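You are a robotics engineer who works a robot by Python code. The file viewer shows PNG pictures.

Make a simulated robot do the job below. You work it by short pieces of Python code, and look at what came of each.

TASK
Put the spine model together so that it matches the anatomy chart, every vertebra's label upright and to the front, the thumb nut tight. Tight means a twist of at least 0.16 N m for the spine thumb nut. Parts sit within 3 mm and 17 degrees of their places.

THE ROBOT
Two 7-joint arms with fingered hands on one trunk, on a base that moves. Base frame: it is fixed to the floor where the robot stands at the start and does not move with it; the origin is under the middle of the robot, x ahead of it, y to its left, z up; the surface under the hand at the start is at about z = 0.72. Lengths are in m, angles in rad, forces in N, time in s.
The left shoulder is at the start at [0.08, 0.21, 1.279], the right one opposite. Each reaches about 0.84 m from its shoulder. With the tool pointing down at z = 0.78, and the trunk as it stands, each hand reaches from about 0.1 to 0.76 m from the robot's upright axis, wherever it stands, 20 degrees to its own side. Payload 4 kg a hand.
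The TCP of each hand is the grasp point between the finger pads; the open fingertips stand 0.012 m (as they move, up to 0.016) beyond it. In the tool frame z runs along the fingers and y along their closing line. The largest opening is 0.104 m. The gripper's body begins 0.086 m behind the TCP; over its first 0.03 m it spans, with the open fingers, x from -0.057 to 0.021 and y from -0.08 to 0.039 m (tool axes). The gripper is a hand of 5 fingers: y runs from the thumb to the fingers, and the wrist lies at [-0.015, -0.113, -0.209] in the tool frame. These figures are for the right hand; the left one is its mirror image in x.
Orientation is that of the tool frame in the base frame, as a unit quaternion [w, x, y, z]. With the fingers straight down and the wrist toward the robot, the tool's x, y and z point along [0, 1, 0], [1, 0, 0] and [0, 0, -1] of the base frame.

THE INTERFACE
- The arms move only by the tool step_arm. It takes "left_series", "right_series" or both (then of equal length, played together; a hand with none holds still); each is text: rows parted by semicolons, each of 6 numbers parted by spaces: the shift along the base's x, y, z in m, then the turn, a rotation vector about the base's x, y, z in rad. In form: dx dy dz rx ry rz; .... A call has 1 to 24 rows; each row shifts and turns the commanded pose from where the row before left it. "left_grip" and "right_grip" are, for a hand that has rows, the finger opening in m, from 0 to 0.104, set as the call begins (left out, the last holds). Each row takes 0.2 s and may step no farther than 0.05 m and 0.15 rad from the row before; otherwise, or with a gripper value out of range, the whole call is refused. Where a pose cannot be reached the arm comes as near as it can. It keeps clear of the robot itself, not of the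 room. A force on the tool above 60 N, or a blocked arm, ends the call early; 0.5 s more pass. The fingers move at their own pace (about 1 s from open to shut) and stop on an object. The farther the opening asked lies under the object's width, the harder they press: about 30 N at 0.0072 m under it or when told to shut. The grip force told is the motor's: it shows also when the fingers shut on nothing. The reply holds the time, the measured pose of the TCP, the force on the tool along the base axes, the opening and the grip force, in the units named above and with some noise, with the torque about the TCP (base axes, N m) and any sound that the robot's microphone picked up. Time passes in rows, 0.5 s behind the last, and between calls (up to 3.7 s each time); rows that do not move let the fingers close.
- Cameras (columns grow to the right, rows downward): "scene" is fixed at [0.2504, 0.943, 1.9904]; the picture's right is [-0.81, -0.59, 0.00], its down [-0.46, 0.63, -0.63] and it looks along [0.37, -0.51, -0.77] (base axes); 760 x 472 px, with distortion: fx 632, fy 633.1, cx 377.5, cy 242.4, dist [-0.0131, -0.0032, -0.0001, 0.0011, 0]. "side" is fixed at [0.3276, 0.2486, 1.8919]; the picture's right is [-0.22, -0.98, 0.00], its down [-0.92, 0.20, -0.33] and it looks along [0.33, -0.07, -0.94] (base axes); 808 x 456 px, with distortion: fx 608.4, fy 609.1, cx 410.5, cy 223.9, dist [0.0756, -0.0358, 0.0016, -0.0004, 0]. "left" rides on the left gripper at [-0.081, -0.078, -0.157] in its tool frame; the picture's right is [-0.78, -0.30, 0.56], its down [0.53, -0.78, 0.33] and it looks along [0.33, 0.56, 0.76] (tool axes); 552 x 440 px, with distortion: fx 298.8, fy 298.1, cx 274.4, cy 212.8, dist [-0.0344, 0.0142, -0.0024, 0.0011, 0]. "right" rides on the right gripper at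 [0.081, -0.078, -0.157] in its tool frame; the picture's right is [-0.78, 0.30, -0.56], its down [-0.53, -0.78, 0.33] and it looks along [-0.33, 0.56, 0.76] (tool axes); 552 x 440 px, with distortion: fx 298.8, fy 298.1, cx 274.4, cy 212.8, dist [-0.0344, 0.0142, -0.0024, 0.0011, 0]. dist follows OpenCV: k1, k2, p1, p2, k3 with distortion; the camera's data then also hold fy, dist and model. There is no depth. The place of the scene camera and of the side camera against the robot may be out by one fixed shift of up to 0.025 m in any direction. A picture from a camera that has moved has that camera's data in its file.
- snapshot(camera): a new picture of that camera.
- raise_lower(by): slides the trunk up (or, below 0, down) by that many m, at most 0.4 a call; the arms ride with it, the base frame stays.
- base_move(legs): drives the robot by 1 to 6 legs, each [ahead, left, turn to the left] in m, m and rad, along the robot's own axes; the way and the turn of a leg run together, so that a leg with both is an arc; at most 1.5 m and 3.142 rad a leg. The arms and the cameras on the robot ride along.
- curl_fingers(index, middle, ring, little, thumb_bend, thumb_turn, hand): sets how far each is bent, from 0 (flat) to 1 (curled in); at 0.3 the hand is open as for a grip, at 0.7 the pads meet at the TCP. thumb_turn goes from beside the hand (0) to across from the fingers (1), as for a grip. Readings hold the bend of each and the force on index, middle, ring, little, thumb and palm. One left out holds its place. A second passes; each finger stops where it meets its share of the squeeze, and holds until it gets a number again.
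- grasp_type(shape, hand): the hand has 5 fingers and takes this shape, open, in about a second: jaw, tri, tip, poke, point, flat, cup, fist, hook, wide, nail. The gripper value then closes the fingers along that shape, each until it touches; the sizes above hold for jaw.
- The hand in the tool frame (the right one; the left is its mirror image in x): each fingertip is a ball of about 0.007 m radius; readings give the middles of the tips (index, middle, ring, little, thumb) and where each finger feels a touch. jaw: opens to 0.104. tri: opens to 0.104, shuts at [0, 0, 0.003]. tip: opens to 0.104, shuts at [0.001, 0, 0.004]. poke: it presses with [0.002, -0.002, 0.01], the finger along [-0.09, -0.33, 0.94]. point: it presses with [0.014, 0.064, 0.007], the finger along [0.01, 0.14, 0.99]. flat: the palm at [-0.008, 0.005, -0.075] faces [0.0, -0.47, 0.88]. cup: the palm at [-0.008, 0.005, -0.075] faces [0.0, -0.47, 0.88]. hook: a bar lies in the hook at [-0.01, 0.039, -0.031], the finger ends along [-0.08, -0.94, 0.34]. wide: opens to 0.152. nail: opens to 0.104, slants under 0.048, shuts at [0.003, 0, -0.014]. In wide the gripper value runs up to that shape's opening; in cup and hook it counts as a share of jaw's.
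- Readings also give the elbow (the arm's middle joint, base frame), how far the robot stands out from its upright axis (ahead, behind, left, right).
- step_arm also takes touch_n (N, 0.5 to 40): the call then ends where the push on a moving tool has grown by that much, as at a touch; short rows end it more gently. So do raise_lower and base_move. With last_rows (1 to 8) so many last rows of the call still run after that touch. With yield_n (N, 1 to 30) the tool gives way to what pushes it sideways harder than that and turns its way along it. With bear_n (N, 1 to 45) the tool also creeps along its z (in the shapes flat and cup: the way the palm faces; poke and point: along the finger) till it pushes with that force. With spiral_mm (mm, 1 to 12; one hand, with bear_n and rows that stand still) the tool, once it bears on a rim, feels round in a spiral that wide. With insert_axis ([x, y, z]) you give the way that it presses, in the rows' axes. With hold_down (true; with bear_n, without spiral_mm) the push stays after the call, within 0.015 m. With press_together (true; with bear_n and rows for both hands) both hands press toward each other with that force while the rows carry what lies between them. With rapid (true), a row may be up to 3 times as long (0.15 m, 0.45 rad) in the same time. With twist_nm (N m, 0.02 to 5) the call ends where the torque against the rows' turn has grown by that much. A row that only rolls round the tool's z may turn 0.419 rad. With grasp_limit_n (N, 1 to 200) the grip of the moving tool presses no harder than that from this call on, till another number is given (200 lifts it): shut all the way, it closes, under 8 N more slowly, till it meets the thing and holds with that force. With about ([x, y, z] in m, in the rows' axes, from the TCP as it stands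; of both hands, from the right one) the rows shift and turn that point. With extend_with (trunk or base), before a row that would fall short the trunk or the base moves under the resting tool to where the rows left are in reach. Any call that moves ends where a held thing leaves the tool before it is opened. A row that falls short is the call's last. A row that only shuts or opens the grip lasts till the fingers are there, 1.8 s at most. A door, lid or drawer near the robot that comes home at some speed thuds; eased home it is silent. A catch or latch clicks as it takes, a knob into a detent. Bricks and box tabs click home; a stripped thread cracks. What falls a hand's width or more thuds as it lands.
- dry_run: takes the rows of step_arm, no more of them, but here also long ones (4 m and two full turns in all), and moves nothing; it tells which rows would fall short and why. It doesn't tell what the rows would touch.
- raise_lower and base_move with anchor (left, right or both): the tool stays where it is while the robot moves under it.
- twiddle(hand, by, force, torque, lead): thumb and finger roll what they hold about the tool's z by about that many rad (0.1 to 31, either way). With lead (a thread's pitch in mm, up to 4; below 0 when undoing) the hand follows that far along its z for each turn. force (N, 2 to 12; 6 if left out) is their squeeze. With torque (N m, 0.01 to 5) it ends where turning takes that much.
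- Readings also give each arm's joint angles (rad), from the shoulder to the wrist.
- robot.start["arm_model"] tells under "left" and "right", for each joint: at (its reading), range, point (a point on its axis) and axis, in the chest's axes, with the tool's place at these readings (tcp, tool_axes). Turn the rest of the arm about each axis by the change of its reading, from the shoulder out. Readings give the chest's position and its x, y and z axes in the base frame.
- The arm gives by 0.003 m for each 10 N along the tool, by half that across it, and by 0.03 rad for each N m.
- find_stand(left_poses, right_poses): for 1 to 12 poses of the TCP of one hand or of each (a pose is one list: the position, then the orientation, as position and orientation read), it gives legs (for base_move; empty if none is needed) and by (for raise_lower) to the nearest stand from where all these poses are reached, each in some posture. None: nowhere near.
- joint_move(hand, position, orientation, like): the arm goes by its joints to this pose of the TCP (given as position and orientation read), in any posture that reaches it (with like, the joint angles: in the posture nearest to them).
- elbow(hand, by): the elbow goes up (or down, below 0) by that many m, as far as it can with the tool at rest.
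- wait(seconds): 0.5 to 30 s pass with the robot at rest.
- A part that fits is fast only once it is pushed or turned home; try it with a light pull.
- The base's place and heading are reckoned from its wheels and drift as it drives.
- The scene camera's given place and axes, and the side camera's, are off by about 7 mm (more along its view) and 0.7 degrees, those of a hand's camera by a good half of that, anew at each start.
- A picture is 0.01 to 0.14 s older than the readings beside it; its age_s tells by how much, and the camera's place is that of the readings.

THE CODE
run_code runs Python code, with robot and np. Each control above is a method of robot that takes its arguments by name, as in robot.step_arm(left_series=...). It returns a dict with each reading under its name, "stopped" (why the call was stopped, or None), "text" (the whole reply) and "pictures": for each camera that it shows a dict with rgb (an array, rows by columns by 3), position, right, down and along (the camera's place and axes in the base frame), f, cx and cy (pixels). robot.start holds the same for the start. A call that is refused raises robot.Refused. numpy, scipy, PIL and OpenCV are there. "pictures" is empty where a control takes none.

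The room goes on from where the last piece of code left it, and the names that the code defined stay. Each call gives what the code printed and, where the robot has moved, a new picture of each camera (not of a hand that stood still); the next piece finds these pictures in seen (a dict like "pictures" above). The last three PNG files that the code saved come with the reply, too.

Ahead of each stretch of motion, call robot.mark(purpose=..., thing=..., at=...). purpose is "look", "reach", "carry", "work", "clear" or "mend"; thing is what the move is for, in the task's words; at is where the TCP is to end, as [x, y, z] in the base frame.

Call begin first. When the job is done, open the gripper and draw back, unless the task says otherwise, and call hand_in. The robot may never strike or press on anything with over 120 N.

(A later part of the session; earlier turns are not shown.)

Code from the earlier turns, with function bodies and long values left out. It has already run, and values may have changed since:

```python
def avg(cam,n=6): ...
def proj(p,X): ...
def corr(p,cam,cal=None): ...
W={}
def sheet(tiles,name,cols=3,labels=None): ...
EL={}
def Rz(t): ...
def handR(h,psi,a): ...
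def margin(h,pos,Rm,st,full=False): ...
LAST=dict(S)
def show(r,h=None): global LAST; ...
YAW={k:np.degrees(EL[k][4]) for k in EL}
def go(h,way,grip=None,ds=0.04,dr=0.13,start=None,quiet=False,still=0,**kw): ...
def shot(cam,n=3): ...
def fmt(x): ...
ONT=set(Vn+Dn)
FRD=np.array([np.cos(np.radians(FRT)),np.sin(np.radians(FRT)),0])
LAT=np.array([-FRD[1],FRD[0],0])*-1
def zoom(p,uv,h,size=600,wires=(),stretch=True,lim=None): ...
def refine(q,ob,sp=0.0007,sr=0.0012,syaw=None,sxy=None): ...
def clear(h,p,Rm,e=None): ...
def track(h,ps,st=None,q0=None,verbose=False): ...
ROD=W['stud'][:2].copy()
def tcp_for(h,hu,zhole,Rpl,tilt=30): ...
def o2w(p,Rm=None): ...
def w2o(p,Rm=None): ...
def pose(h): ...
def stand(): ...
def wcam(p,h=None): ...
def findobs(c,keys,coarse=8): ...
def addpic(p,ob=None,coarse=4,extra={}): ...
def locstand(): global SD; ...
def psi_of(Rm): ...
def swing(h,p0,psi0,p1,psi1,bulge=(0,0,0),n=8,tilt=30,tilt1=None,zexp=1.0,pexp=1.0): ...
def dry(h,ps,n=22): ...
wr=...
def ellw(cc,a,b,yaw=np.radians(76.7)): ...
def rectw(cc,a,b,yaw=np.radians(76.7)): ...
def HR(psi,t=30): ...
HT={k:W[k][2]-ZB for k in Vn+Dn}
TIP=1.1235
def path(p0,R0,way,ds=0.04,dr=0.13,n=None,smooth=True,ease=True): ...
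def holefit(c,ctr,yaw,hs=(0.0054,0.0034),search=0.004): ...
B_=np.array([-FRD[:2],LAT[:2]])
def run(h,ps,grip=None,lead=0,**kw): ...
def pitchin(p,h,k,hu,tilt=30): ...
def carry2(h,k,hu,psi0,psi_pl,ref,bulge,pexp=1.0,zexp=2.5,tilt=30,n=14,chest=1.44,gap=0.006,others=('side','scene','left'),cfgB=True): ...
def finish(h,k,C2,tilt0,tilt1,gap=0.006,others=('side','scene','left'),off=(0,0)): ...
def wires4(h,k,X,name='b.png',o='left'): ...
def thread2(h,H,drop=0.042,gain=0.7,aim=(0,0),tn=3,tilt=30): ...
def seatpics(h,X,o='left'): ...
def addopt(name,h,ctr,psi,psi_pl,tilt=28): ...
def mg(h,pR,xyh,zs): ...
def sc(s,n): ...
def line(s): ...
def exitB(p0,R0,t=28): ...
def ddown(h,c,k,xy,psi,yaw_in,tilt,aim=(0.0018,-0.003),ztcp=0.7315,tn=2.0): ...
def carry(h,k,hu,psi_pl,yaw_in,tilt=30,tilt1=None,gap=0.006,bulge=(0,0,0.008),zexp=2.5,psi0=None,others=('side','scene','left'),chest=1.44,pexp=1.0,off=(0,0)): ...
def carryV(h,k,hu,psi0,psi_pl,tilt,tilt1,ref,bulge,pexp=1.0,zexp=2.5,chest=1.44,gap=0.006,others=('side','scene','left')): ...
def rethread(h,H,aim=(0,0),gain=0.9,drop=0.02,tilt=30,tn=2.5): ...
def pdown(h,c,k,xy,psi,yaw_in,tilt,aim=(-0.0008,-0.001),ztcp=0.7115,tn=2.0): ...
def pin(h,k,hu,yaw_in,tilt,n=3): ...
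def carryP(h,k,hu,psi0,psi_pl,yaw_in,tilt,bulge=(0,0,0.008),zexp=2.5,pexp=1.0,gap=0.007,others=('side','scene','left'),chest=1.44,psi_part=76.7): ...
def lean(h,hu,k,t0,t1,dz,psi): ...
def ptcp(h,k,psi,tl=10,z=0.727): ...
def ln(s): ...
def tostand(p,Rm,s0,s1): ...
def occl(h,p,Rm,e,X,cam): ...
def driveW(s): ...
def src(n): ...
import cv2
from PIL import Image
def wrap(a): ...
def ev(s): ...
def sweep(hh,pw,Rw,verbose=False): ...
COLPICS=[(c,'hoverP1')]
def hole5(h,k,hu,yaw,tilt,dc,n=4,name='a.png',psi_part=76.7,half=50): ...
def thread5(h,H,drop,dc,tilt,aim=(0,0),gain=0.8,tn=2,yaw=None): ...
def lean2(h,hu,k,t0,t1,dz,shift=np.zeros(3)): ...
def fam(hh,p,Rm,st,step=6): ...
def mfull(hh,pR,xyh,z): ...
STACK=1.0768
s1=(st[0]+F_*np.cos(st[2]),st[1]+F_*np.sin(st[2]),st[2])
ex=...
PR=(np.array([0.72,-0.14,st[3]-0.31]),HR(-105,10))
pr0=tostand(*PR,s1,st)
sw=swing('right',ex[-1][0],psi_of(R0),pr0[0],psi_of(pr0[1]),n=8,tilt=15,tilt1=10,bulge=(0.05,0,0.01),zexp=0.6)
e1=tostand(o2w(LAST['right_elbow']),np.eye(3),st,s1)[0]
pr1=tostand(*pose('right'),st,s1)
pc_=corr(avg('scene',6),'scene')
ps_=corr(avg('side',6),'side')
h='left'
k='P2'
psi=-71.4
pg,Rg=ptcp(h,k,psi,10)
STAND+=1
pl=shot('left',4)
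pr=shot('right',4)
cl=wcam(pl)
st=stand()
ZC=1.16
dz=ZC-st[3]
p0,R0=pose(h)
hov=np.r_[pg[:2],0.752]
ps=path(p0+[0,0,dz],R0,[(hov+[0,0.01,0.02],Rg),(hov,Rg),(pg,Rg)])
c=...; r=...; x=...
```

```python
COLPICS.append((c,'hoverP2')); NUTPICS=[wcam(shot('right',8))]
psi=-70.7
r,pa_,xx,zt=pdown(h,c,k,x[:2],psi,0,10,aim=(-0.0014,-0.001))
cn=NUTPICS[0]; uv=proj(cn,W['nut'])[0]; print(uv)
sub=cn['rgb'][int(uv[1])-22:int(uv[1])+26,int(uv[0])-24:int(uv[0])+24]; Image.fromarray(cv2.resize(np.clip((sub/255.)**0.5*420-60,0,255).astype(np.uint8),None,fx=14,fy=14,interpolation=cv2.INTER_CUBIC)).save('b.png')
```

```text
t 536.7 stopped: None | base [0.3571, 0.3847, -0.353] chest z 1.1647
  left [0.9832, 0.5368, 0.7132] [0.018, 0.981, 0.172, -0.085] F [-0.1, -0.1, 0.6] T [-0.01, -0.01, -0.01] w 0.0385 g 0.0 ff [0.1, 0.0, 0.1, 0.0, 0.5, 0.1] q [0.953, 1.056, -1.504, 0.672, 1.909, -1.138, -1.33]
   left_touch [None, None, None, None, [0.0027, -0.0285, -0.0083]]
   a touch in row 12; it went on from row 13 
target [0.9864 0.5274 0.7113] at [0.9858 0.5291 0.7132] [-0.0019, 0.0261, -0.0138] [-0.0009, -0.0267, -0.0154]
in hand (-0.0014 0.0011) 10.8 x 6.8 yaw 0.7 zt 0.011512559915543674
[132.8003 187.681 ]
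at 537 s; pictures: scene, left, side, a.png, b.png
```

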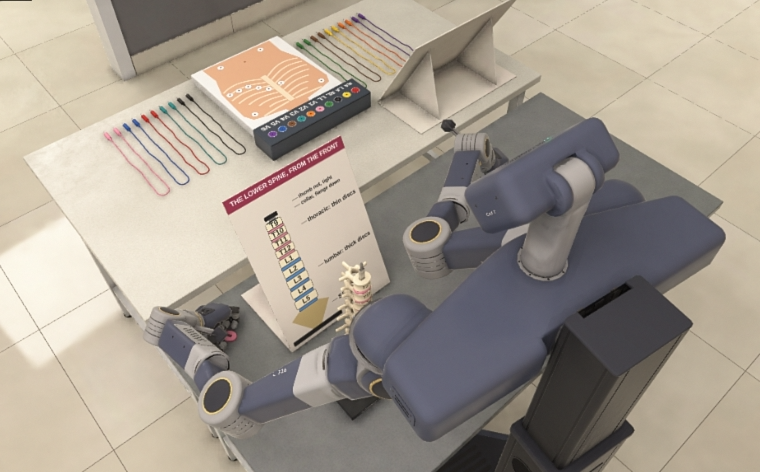

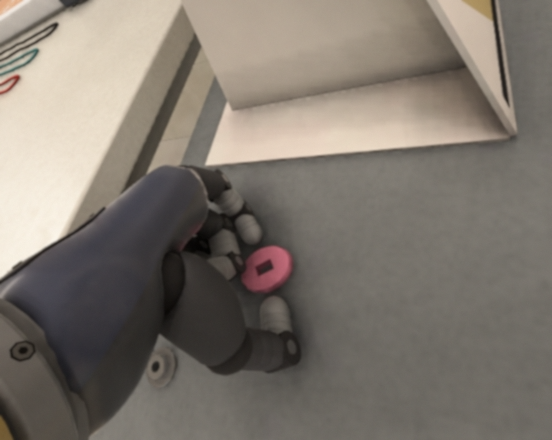

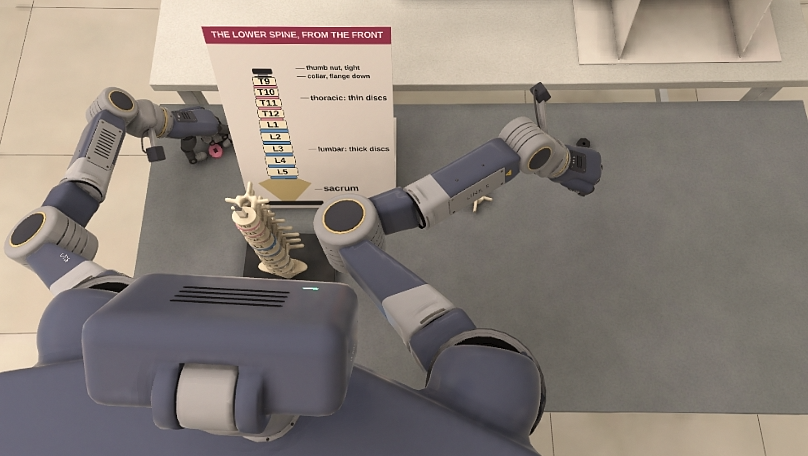

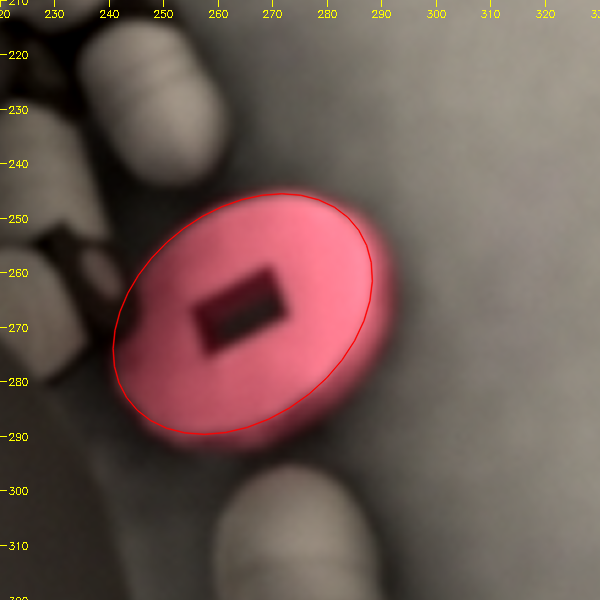

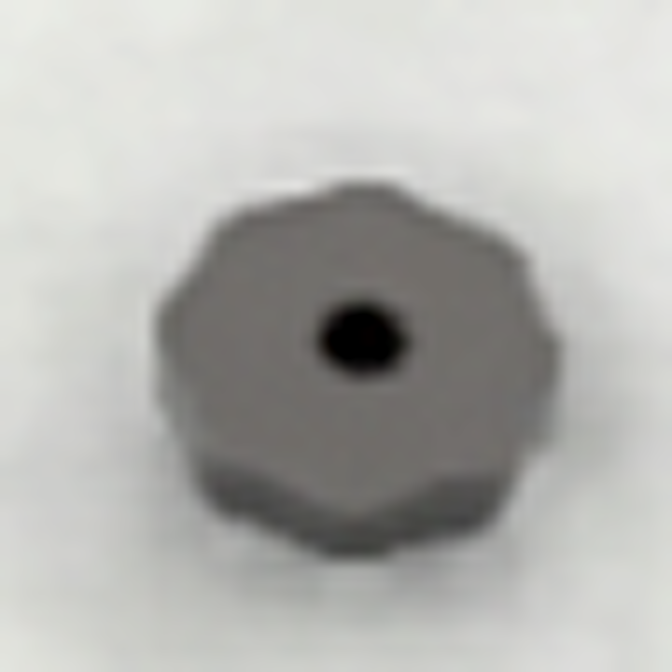

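```python
r=robot.step_arm(left_series='0 0 0 0 0 0',left_grip=0.0,grasp_limit_n=5,bear_n=3); show(r,h)
p_c=pose(h)[0]; zt=W[k][2]-p_c[2]
robot.mark(purpose='carry',thing='pink disc',at=[float(v) for v in w2o([ROD[0],ROD[1],1.075])])
r=robot.step_arm(left_series='0 0 0.008 0 0 0;0 0 0.008 0 0 0'); show(r,h)
hu=np.array([xx[0],xx[1],zt]); x1,t1=pin(h,k,hu,0,10); print(zt)
sheet([t1],'a.png',1)
st=stand(); st2=(*st[:3],1.44); pa,Ra=pose(h); pa2=pa+[0,0,1.44-st[3]]
pb=tcp_for(h,hu,TIP+0.010+HT[k],handR(h,-193.3,10),10)-LAT*0.032
print([clear(h,pa+[0,0,z],Ra,o2w(LAST['left_elbow'])+[0,0,z]).round(3) for z in (0,0.1,0.2,0.275)])
for b,pe in [((0,0.03,0.01),1.0),((0,0.04,0.02),1.3)]:
    ps=path(pa2,Ra,swing(h,pa2,psi,pb,-193.3,n=10,zexp=3.5,bulge=b,tilt=10,pexp=pe)); print(b,len(ps),track(h,ps[1:-3],st=st2), track(h,ps[1:],st=st2,verbose=pe>1)[:2])
print(dry(h,[(p-[0,0,1.44-st[3]],Rm) for p,Rm in ps]+[(pb+LAT*0.032-[0,0,1.44-st[3]+0.03],ps[-1][1])]))
```

```text
t 538.6 stopped: None | base [0.3572, 0.3847, -0.353] chest z 1.1648
  left [0.9828, 0.5364, 0.7129] [0.018, 0.981, 0.173, -0.085] F [-0.1, 0.9, 4.9] T [0.06, 0.02, -0.01] w 0.0223 g 4.8 ff [6.3, 0.0, 0.0, 0.0, 9.1, 0.0] q [0.949, 1.054, -1.503, 0.67, 1.908, -1.138, -1.328]
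   left_touch [[-0.0032, 0.0119, -0.0133], None, None, None, [-0.0005, -0.0155, -0.0109]]
t 539.4 stopped: None | base [0.3571, 0.3847, -0.353] chest z 1.1647
  left [0.982, 0.5374, 0.7266] [0.018, 0.981, 0.173, -0.085] F [0.7, -0.1, -0.1] T [-0.02, 0.0, -0.01] w 0.0218 g 5.2 ff [5.3, 0.1, 0.0, 0.0, 5.0, 0.0] q [0.979, 1.072, -1.503, 0.724, 1.894, -1.148, -1.288]
   left_touch [[-0.0034, 0.0134, -0.012], None, None, None, [-0.0027, -0.0138, -0.0122]]
in hand (-0.0003 -0.0006) 10.6 x 6.8 yaw 1.1 score 71
0.011812559915543752
[array([0.242, 0.105, 0.006]), array([0.242, 0.078, 0.106]), array([0.252, 0.047, 0.206]), array([0.266, 0.032, 0.281])]
(0, 0.03, 0.01) 20 ('margin 0.34 jump 0.15', array([ 0.66,  1.36, -1.77,  1.71,  1.95, -1.64, -1.65]), 'rod,chart,table', array([0.009, 0.021, 0.289])) ('margin 0.34 jump 0.15', array([ 0.47,  1.4 , -1.81,  1.67,  1.97, -1.65, -1.75]))
[0.978 0.526 1.011] [ 0.98  1.08 -1.51  0.75  1.89 -1.16 -1.27] [0.71 0.72 1.3 ] [0.262 0.026 0.291]
[0.962 0.519 1.03 ] [ 1.04  1.1  -1.53  0.88  1.87 -1.18 -1.21] [0.7  0.73 1.3 ] [0.255 0.019 0.31 ]
[0.937 0.507 1.057] [ 1.1   1.13 -1.56  1.05  1.85 -1.22 -1.16] [0.7  0.75 1.31] [0.246 0.036 0.337]
[0.909 0.495 1.08 ] [ 1.13  1.16 -1.57  1.19  1.85 -1.27 -1.13] [0.69 0.76 1.32] [0.222 0.064 0.36 ]
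[0.88  0.484 1.099] [ 1.15  1.18 -1.57  1.3   1.85 -1.33 -1.14] [0.69 0.76 1.33] [0.187 0.092 0.379]
[0.852 0.473 1.113] [ 1.16  1.19 -1.58  1.4   1.86 -1.38 -1.15] [0.69 0.77 1.33] [0.153 0.121 0.393]
[0.825 0.464 1.124] [ 1.15  1.21 -1.58  1.48  1.87 -1.43 -1.17] [0.69 0.77 1.33] [0.122 0.148 0.404]
[0.801 0.457 1.132] [ 1.14  1.21 -1.59  1.55  1.87 -1.47 -1.2 ] [0.69 0.76 1.34] [0.094 0.172 0.412]
[0.778 0.45  1.137] [ 1.11  1.22 -1.59  1.6   1.88 -1.51 -1.23] [0.7  0.76 1.34] [0.069 0.194 0.417]
[0.758 0.444 1.14 ] [ 1.08  1.22 -1.6   1.65  1.88 -1.55 -1.26] [0.71 0.75 1.34] [0.049 0.21  0.42 ]
[0.74  0.439 1.142] [ 1.04  1.22 -1.61  1.68  1.88 -1.59 -1.3 ] [0.71 0.74 1.34] [0.033 0.224 0.422]
[0.724 0.433 1.143] [ 0.99  1.22 -1.61  1.71  1.88 -1.62 -1.34] [0.72 0.73 1.34] [0.023 0.236 0.423]
[0.71  0.428 1.143] [ 0.94  1.22 -1.62  1.73  1.87 -1.65 -1.38] [0.73 0.72 1.34] [0.019 0.24  0.423]
[0.698 0.423 1.141] [ 0.87  1.27 -1.67  1.74  1.91 -1.63 -1.44] [0.75 0.71 1.35] [0.021 0.243 0.422]
[0.689 0.417 1.14 ] [ 0.8   1.26 -1.68  1.74  1.9  -1.66 -1.48] [0.76 0.69 1.35] [0.025 0.245 0.42 ]
[0.682 0.411 1.137] [ 0.72  1.31 -1.72  1.73  1.93 -1.64 -1.55] [0.77 0.67 1.37] [0.029 0.247 0.417]
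[0.677 0.403 1.134] [ 0.63  1.36 -1.77  1.72  1.96 -1.63 -1.62] [0.79 0.65 1.38] [0.032 0.248 0.414]
[0.673 0.395 1.131] [ 0.55  1.35 -1.77  1.69  1.94 -1.66 -1.68] [0.79 0.63 1.38] [0.034 0.249 0.411]
[0.672 0.389 1.129] [ 0.49  1.4  -1.81  1.67  1.98 -1.64 -1.74] [0.8  0.61 1.39] [0.036 0.25  0.409]
[0.671 0.387 1.128] [ 0.47  1.4  -1.81  1.67  1.97 -1.65 -1.75] [0.8  0.6  1.39] [0.037 0.25  0.408]
(0, 0.04, 0.02) 21 ('margin 0.34 jump 0.17', array([ 0.63,  1.36, -1.77,  1.72,  1.96, -1.63, -1.62]), 'rod,chart,table', array([0.019, 0.019, 0.291])) ('margin 0.34 jump 0.17', array([ 0.47,  1.4 , -1.81,  1.67,  1.97, -1.65, -1.75]))
every row is in reach
at 539 s; pictures: scene, left, side, a.png
```

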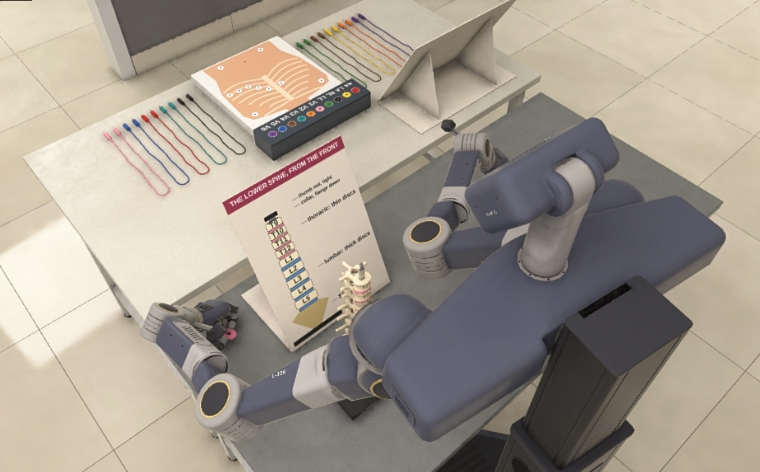

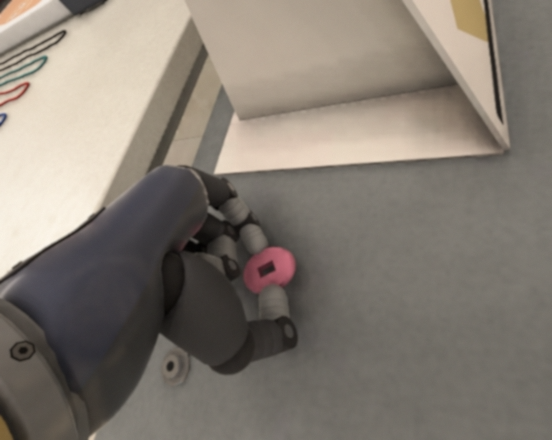

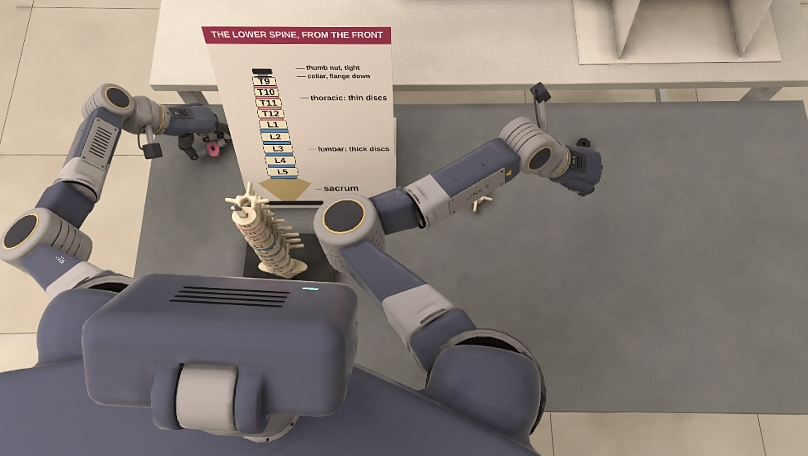

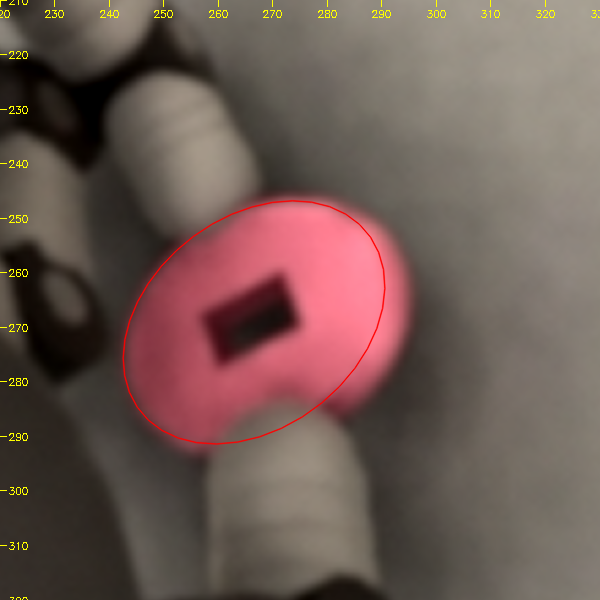

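```python
hu=np.r_[x1[:2],0.0105]
r=go(h,[(pa+[-0.012,0.015,0.02],Ra),(pa+[-0.04,0.05,0.04],Ra)],ds=0.02)
r=robot.raise_lower(by=float(1.44-LAST['chest position'][2])); show(r,h)
x,t=pin(h,k,hu,0,10,2); sheet([t],'b.png',1)
if np.linalg.norm(x[:2]-hu[:2])<0.002:
    hu=np.r_[x[:2],hu[2]]; ONT.discard(k); psp=-193.3-np.degrees(x[4])
    pa,Ra=pose(h); Rp=handR(h,psp,10); pb=tcp_for(h,hu,TIP+0.007+HT[k],Rp,10); pm=pb-FRD*0.022-LAT*0.026+[0,0,0.004]
    sw=swing(h,pa,psi,pm,psp,n=10,zexp=3.0,bulge=(0,0.01,0.012),tilt=10,pexp=1.2)
    print(track(h,path(pa,Ra,sw)[1:]))
    r=go(h,sw,ds=0.04,dr=0.13)
    p_=shot(h,6); c=wcam(p_); ob=findobs(c,ONT,4); print(ob); x,t=pin(h,k,hu,0,10,2)
    w_=wr+[ellw([*ROD,STACK],EL['V2'][2],EL['V2'][3]),rectw([*ROD,STACK],0.0045,0.0025)]
    sheet([zoom(c,proj(c,[*ROD,1.105])[0],28),zoom(c,proj(c,[*ROD,1.105])[0],28,wires=w_),t],'a.png',3)
```

```text
t 541.0 stopped: None | base [0.3572, 0.3847, -0.353] chest z 1.1656
  left [0.9427, 0.5852, 0.7672] [0.018, 0.981, 0.172, -0.084] F [0.3, 0.3, 0.0] T [0.03, 0.0, -0.03] w 0.0218 g 5.1 ff [5.2, 0.0, 0.0, 0.2, 4.9, 0.1] q [1.241, 1.112, -1.557, 0.998, 1.861, -1.215, -1.218]
   left_touch [[-0.0033, 0.0132, -0.0117], None, None, None, [-0.0028, -0.0137, -0.0125]]
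t 545.0 stopped: None | base [0.3571, 0.3847, -0.353] chest z 1.4395
  left [0.9427, 0.5856, 1.0402] [0.018, 0.981, 0.172, -0.085] F [0.0, 0.8, 0.5] T [-0.02, 0.02, 0.02] w 0.0214 g 5.3 ff [5.1, 0.0, 0.0, 0.0, 4.9, 0.0] q [1.239, 1.114, -1.56, 0.997, 1.864, -1.213, -1.22]
   left_touch [[-0.0021, 0.0127, -0.0132], None, None, None, [-0.003, -0.0141, -0.0107]]
in hand (-0.0009 0.0003) 10.5 x 7.2 yaw -0.4 score 42
('margin 0.32 jump 0.13', array([ 0.48,  1.41, -1.79,  1.61,  1.97, -1.69, -1.81]), 'rod,chart,table', array([0.016, 0.077, 0.326]))
t 549.4 stopped: None | base [0.3571, 0.3847, -0.353] chest z 1.4407
  left [0.6917, 0.3903, 1.1316] [0.067, -0.628, 0.774, 0.055] F [0.4, -0.1, 0.7] T [-0.03, 0.02, 0.02] w 0.0214 g 4.6 ff [5.1, 0.0, 0.0, 0.0, 5.3, 0.1] q [0.504, 1.335, -1.733, 1.634, 1.911, -1.744, -1.761]
   left_touch [[-0.0025, 0.013, -0.01], None, None, None, [-0.0017, -0.0138, -0.0085]]
{}
in hand (-0.0000 -0.0003) 10.7 x 7.2 yaw 2.1 score 63
at 549 s; pictures: scene, right, left, side, b.png, a.png
```

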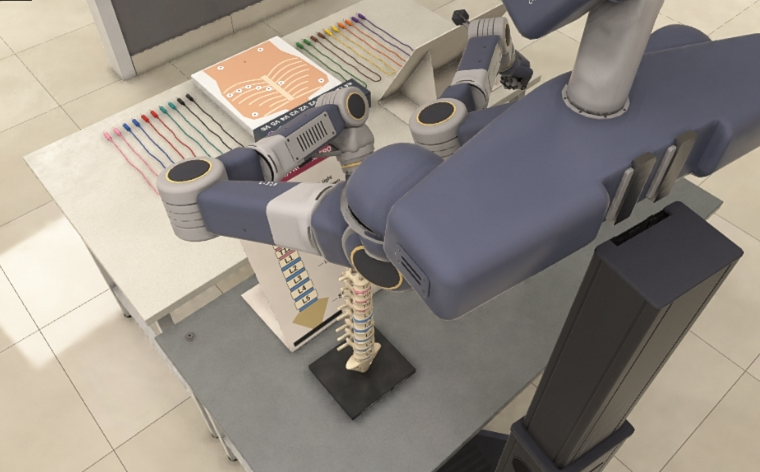

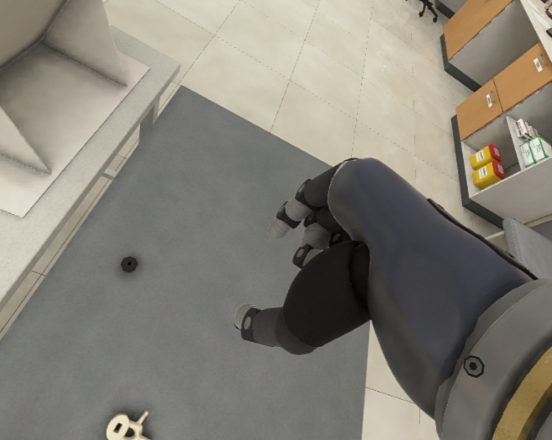

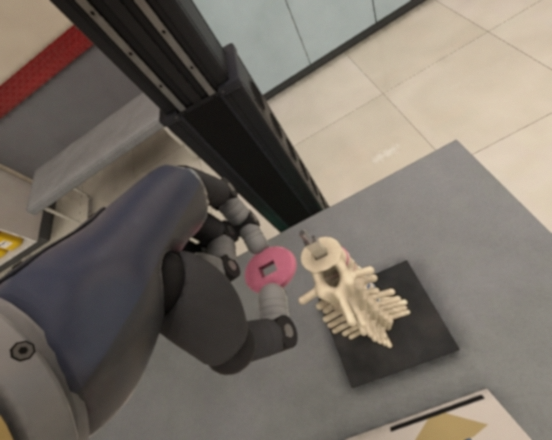

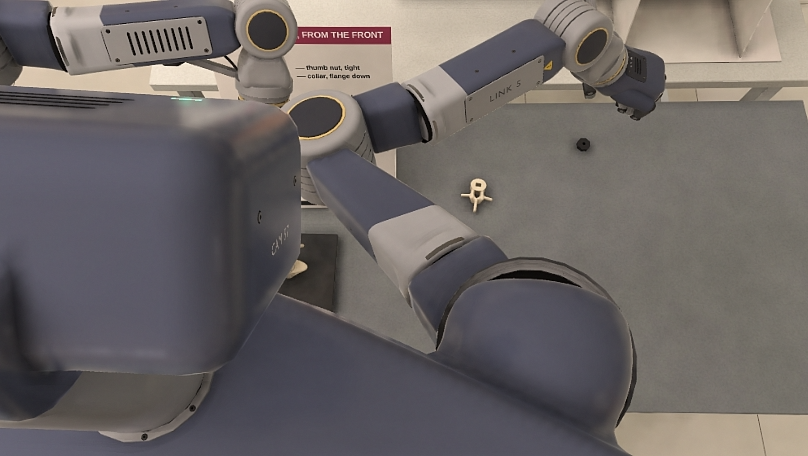

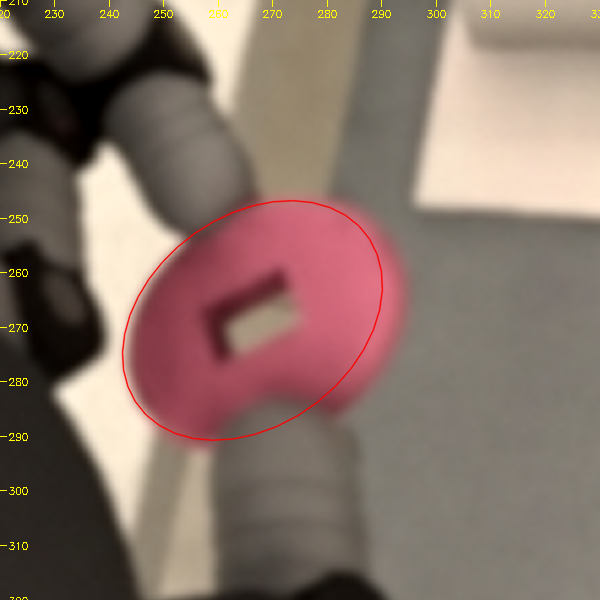

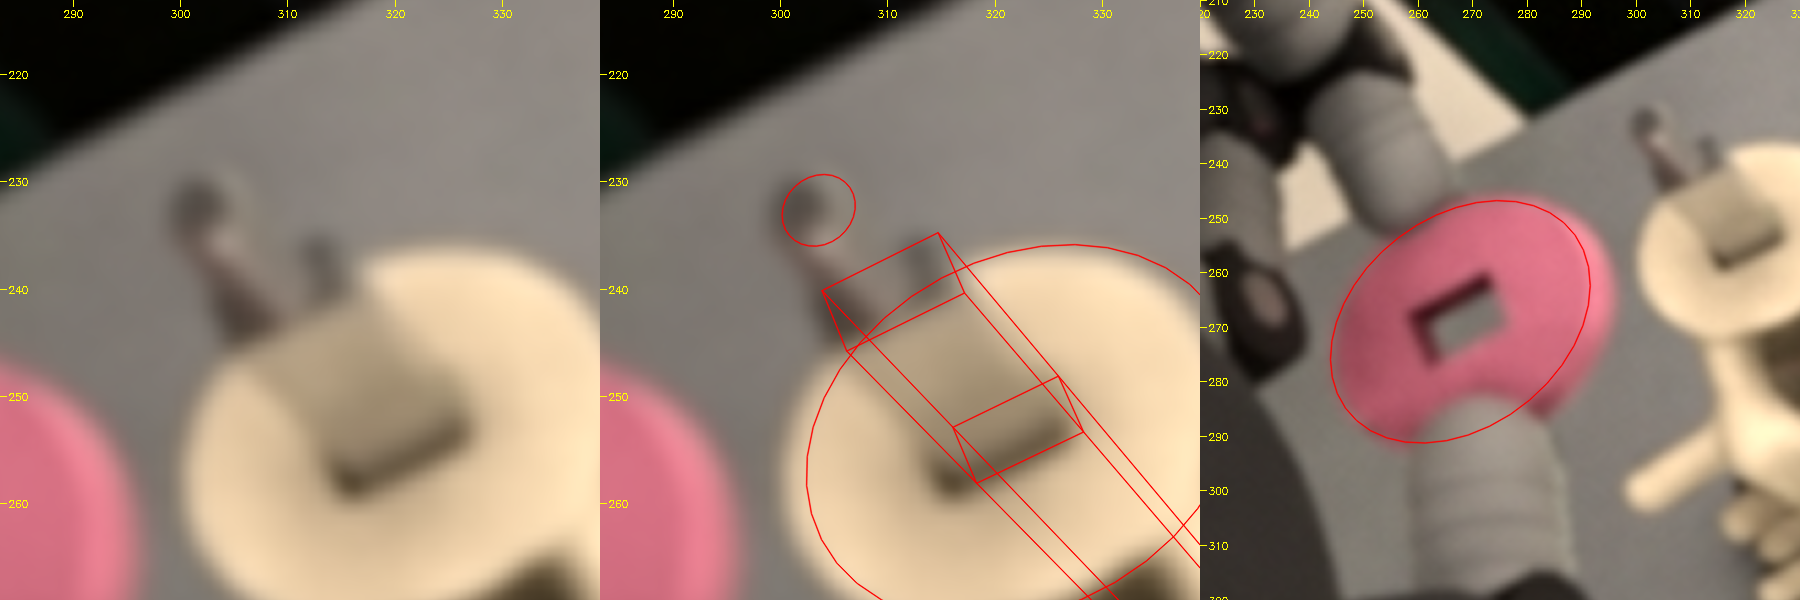

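```python
ob2={'tip':(proj(c,W['tip'])[0]+[-1.1,0.4],0.3),'shoulder':(proj(c,W['shoulder'])[0]+[-1.3,0.4],0.3)}
c2,DC=refine(c,ob2,sp=0.0008,sxy=0.002); print(DC, B_@DC[:2]*1000)
H=hole5(h,k,np.r_[x[:2],0.0098],0,10,DC)
p,Rm=pose(h); d=FRD*H['off'][0]/1000-LAT*H['off'][1]/1000
r=go(h,[(p+d+[0,0,TIP+0.005+HT[k]-H['X'][2]],Rz(-np.radians(H['yaw']*0.7))@Rm)],ds=0.012)
H=hole5(h,k,H['hu'],H['yaw_in'],10,DC,half=40)
```

```text
[ 0.0003  0.0008 -0.      0.0001 -0.     -0.    ] [0.1351 0.8739]
in hand (-0.0003 0.0000) 10.7 x 7.2 yaw 1.9 e0.05 | back,left [ 22.2 -25.2] z 1.1416 yaw off 2.5
t 550.4 stopped: None | base [0.3572, 0.3847, -0.353] chest z 1.4407
  left [0.6769, 0.4208, 1.126] [0.069, -0.617, 0.782, 0.052] F [0.0, 0.7, 0.0] T [0.02, 0.0, 0.05] w 0.0214 g 5.0 ff [5.2, 0.0, 0.1, 0.0, 5.3, 0.0] q [0.604, 1.321, -1.775, 1.759, 1.866, -1.735, -1.759]
   left_touch [[-0.003, 0.0132, -0.0097], None, None, None, [-0.0016, -0.015, -0.0095]]
in hand (-0.0003 0.0000) 10.7 x 7.1 yaw 1.4 e0.06 | back,left [0.9 1.4] z 1.1359 yaw off 0.3
at 550 s; pictures: scene, left, side, a.png
```

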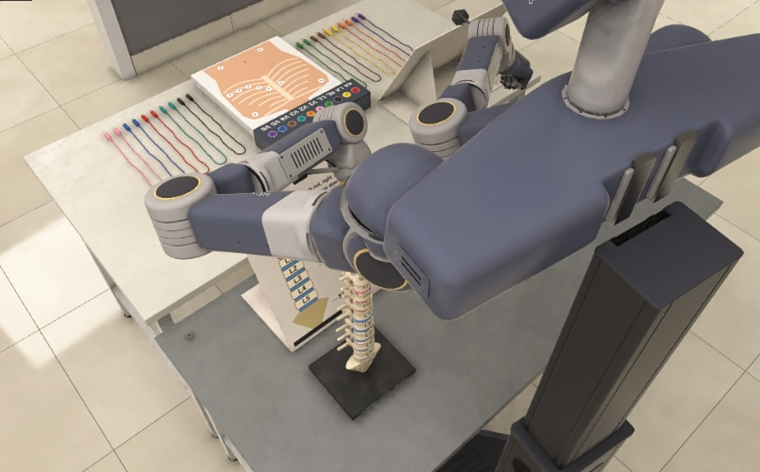

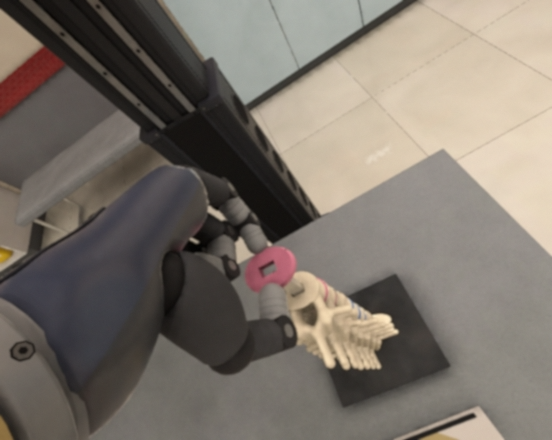

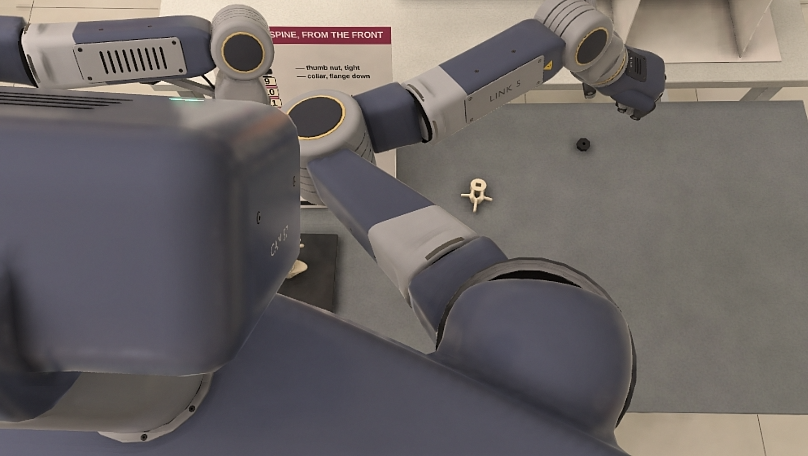

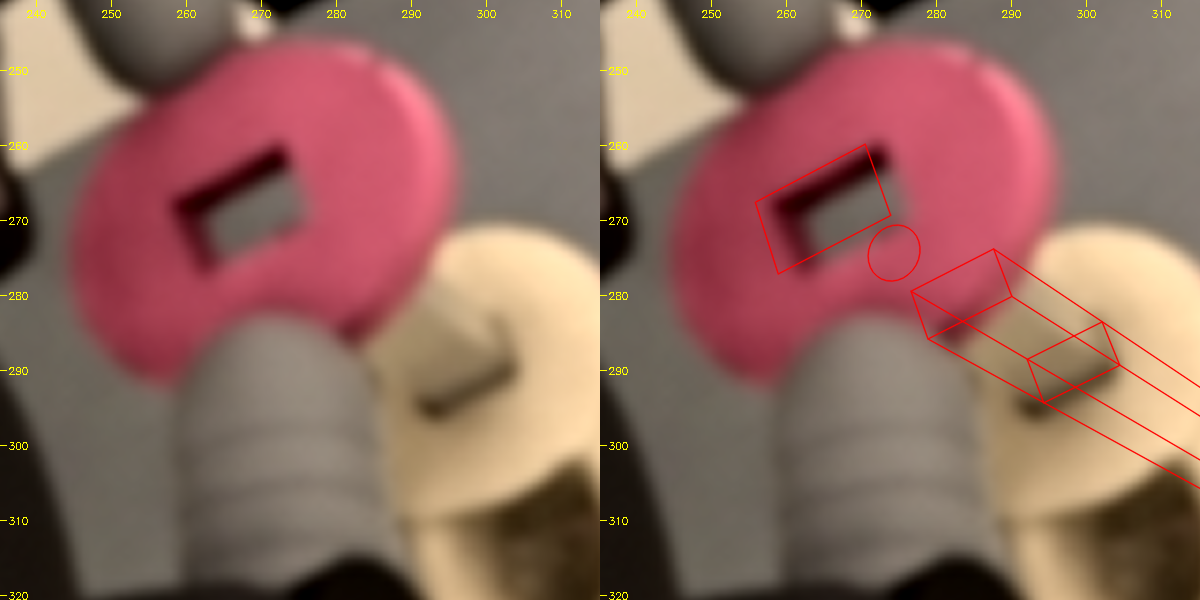

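```python
r,H2=thread5(h,H,0.036,DC,10,aim=(0.0,0.0),gain=0.9,tn=2.5)
```

```text
t 551.7 stopped: stopped in row 4 (left hand): the force on the tool changed by as much as was asked; the commanded pose now lies on the row's line, as far along as the tool got | base [0.3572, 0.3847, -0.353] chest z 1.4407
  left [0.6734, 0.4185, 1.118] [0.068, -0.617, 0.782, 0.052] F [0.7, 0.3, 0.1] T [-0.01, 0.05, 0.04] w 0.0214 g 5.0 ff [5.0, 0.0, 0.1, 0.1, 6.1, 0.1] q [0.595, 1.3, -1.785, 1.747, 1.847, -1.724, -1.761]
   left_touch [[-0.0025, 0.0136, -0.0099], None, None, None, [-0.0026, -0.0136, -0.009]]
down 0.007999999999999785 [-2.9 -3. ]
in hand (-0.0002 -0.0001) 10.6 x 7.2 yaw 2.5 e0.09 | back,left [-1.7 -1.4] z 1.1280 yaw off 1.5
at 552 s; pictures: scene, left, side, a.png
```

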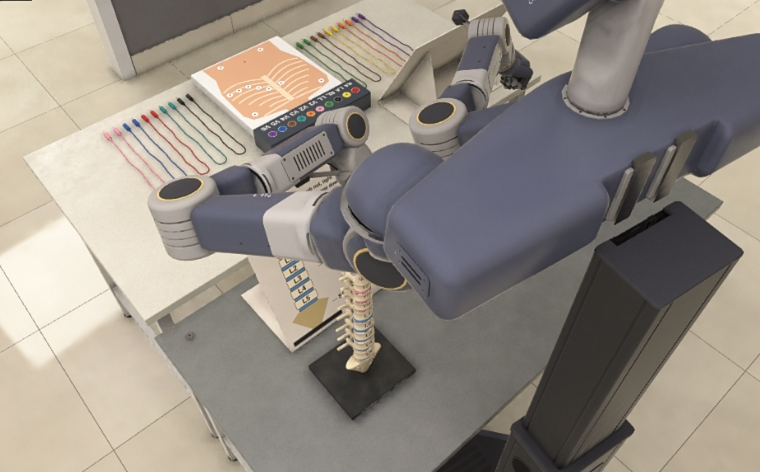

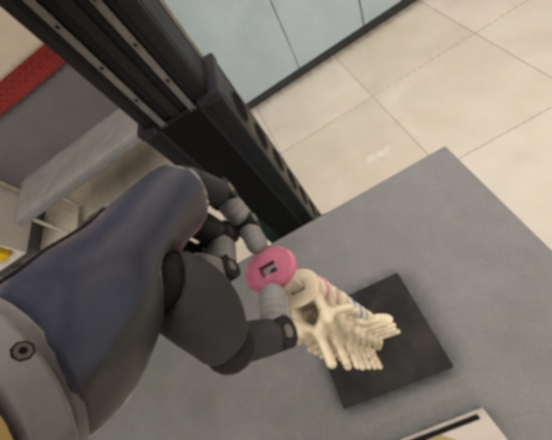

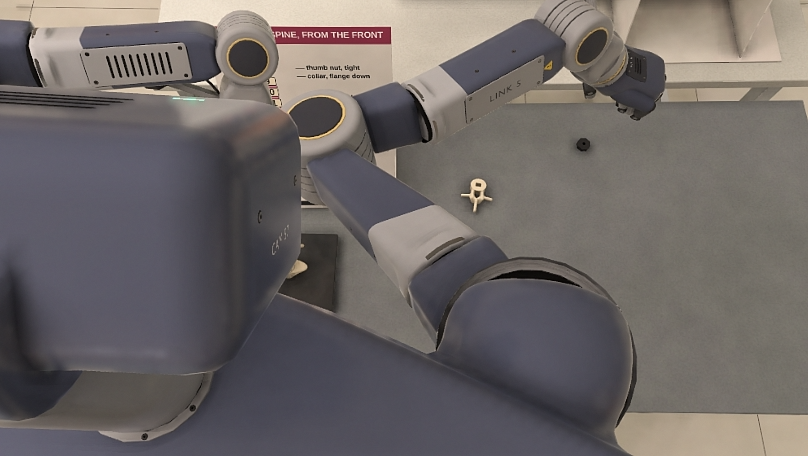

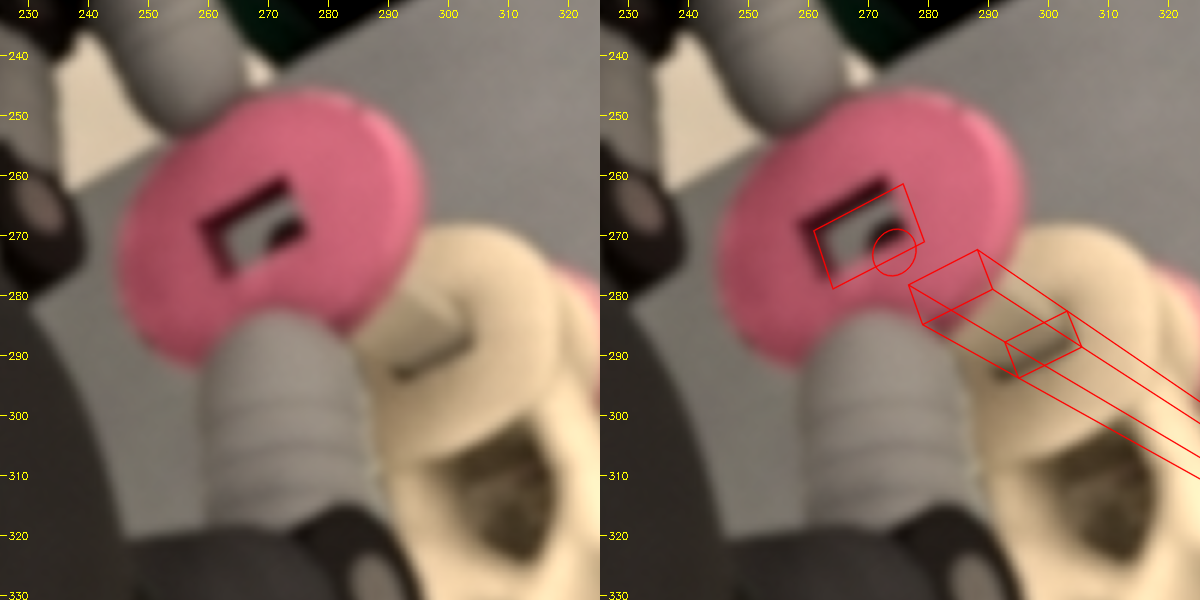

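```python
p,Rm=pose(h); d=-FRD*0.0011+LAT*0.0011
r=go(h,[(p+d+[0,0,-0.0005],Rm),(p+d+[0,0,-0.028],Rm)],ds=0.004,touch_n=3); print('down',p[2]-pose(h)[0][2],(B_@(pose(h)[0]-p)[:2]*1000).round(1))
H2=hole5(h,k,H2['hu'],1.5,10,DC,half=40)
```

```text
t 553.5 stopped: stopped in row 7 (left hand): the force on the tool changed by as much as was asked; the commanded pose now lies on the row's line, as far along as the tool got | base [0.3572, 0.3847, -0.353] chest z 1.4407
  left [0.6751, 0.4214, 1.1037] [0.069, -0.618, 0.782, 0.052] F [-0.5, -0.2, 0.3] T [-0.01, 0.02, 0.02] w 0.0213 g 5.5 ff [5.0, 0.1, 0.0, 0.0, 5.0, 0.0] q [0.602, 1.271, -1.813, 1.726, 1.808, -1.71, -1.785]
   left_touch [[-0.0007, 0.0133, -0.0089], None, None, None, [-0.0016, -0.0135, -0.0096]]
down 0.014300000000000201 [1.  3.2]
in hand (-0.0002 -0.0006) 11.0 x 7.1 yaw 2.6 e0.11 | back,left [-0.1  1.5] z 1.1136 yaw off 1.7
at 553 s; pictures: scene, left, side, a.png
```

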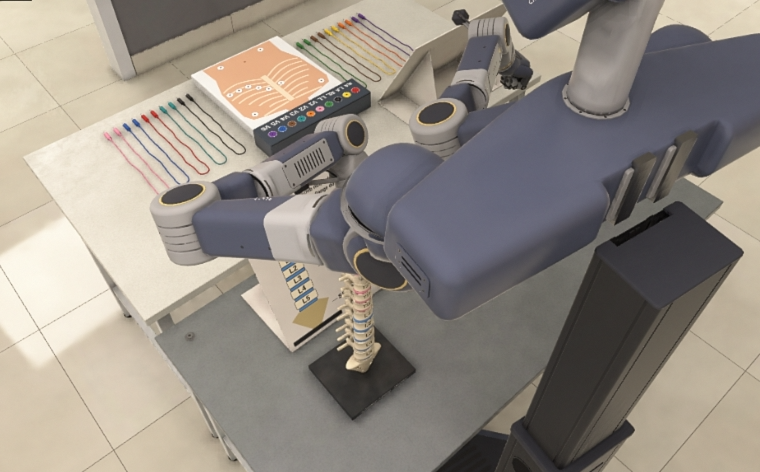

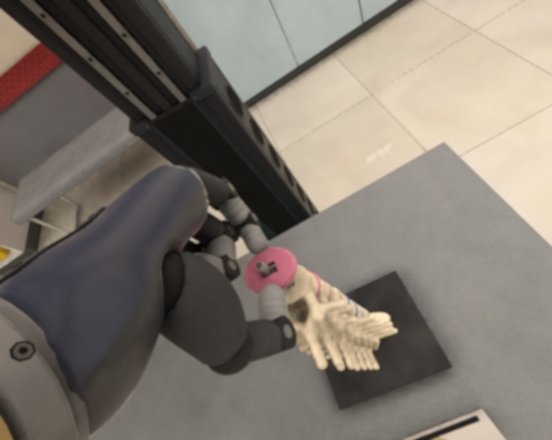

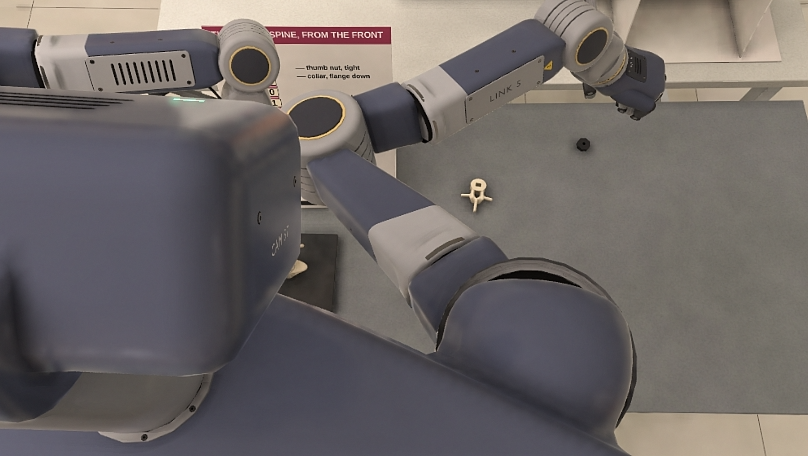

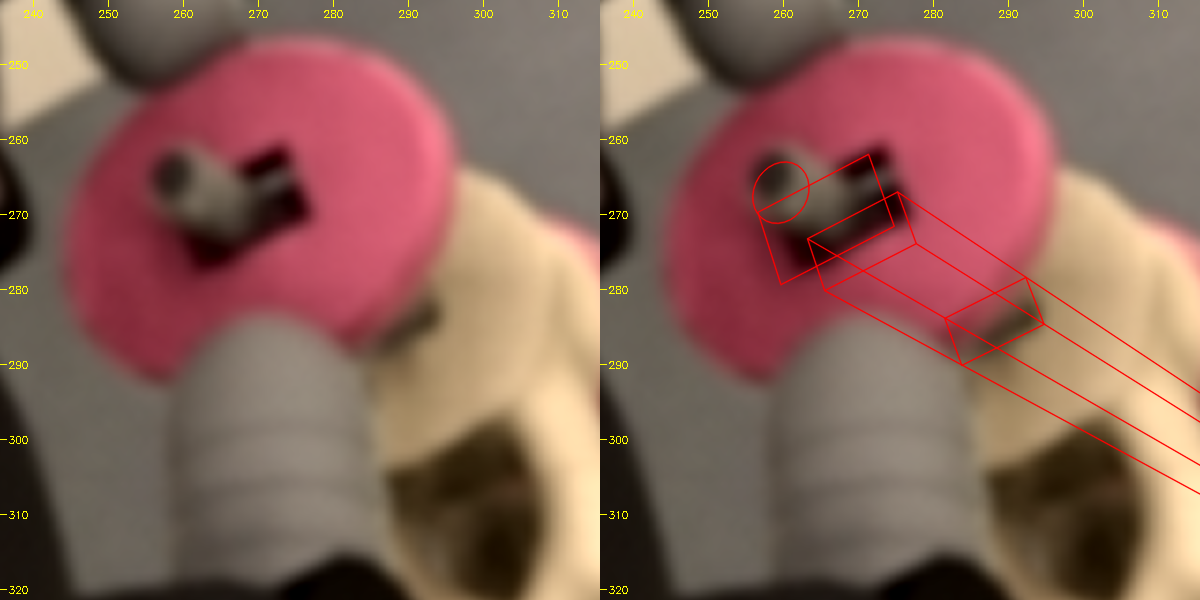

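```python
p,Rm=pose(h); d=FRD*0.0001-LAT*0.0008
r=go(h,[(p+d+[0,0,0.0008],Rm),(p+d+[0,0,-0.014],Rm)],ds=0.003,touch_n=3); print('down',p[2]-pose(h)[0][2],(B_@(pose(h)[0]-p)[:2]*1000).round(1))
H2=hole5(h,k,H2['hu'],1.5,10,DC,half=40)
```

```text
t 555.2 stopped: None | base [0.3571, 0.3847, -0.353] chest z 1.4403
  left [0.675, 0.4178, 1.0891] [0.069, -0.617, 0.782, 0.053] F [-3.2, 0.2, 0.7] T [-0.04, -0.04, 0.0] w 0.0221 g 4.6 ff [4.5, 0.0, 0.0, 0.0, 2.1, 0.0] q [0.593, 1.243, -1.836, 1.7, 1.778, -1.693, -1.803]
   left_touch [[-0.0027, 0.0133, -0.0106], None, None, None, [-0.0031, -0.0139, -0.0077]]
down 0.014599999999999946 [ 0.7 -3.5]
in hand (-0.0042 -0.0007) 10.8 x 6.8 yaw 1.5 e9.00 | back,left [ 0.6 -5.9] z 1.0989 yaw off 0.5
at 555 s; pictures: scene, left, side, a.png
```

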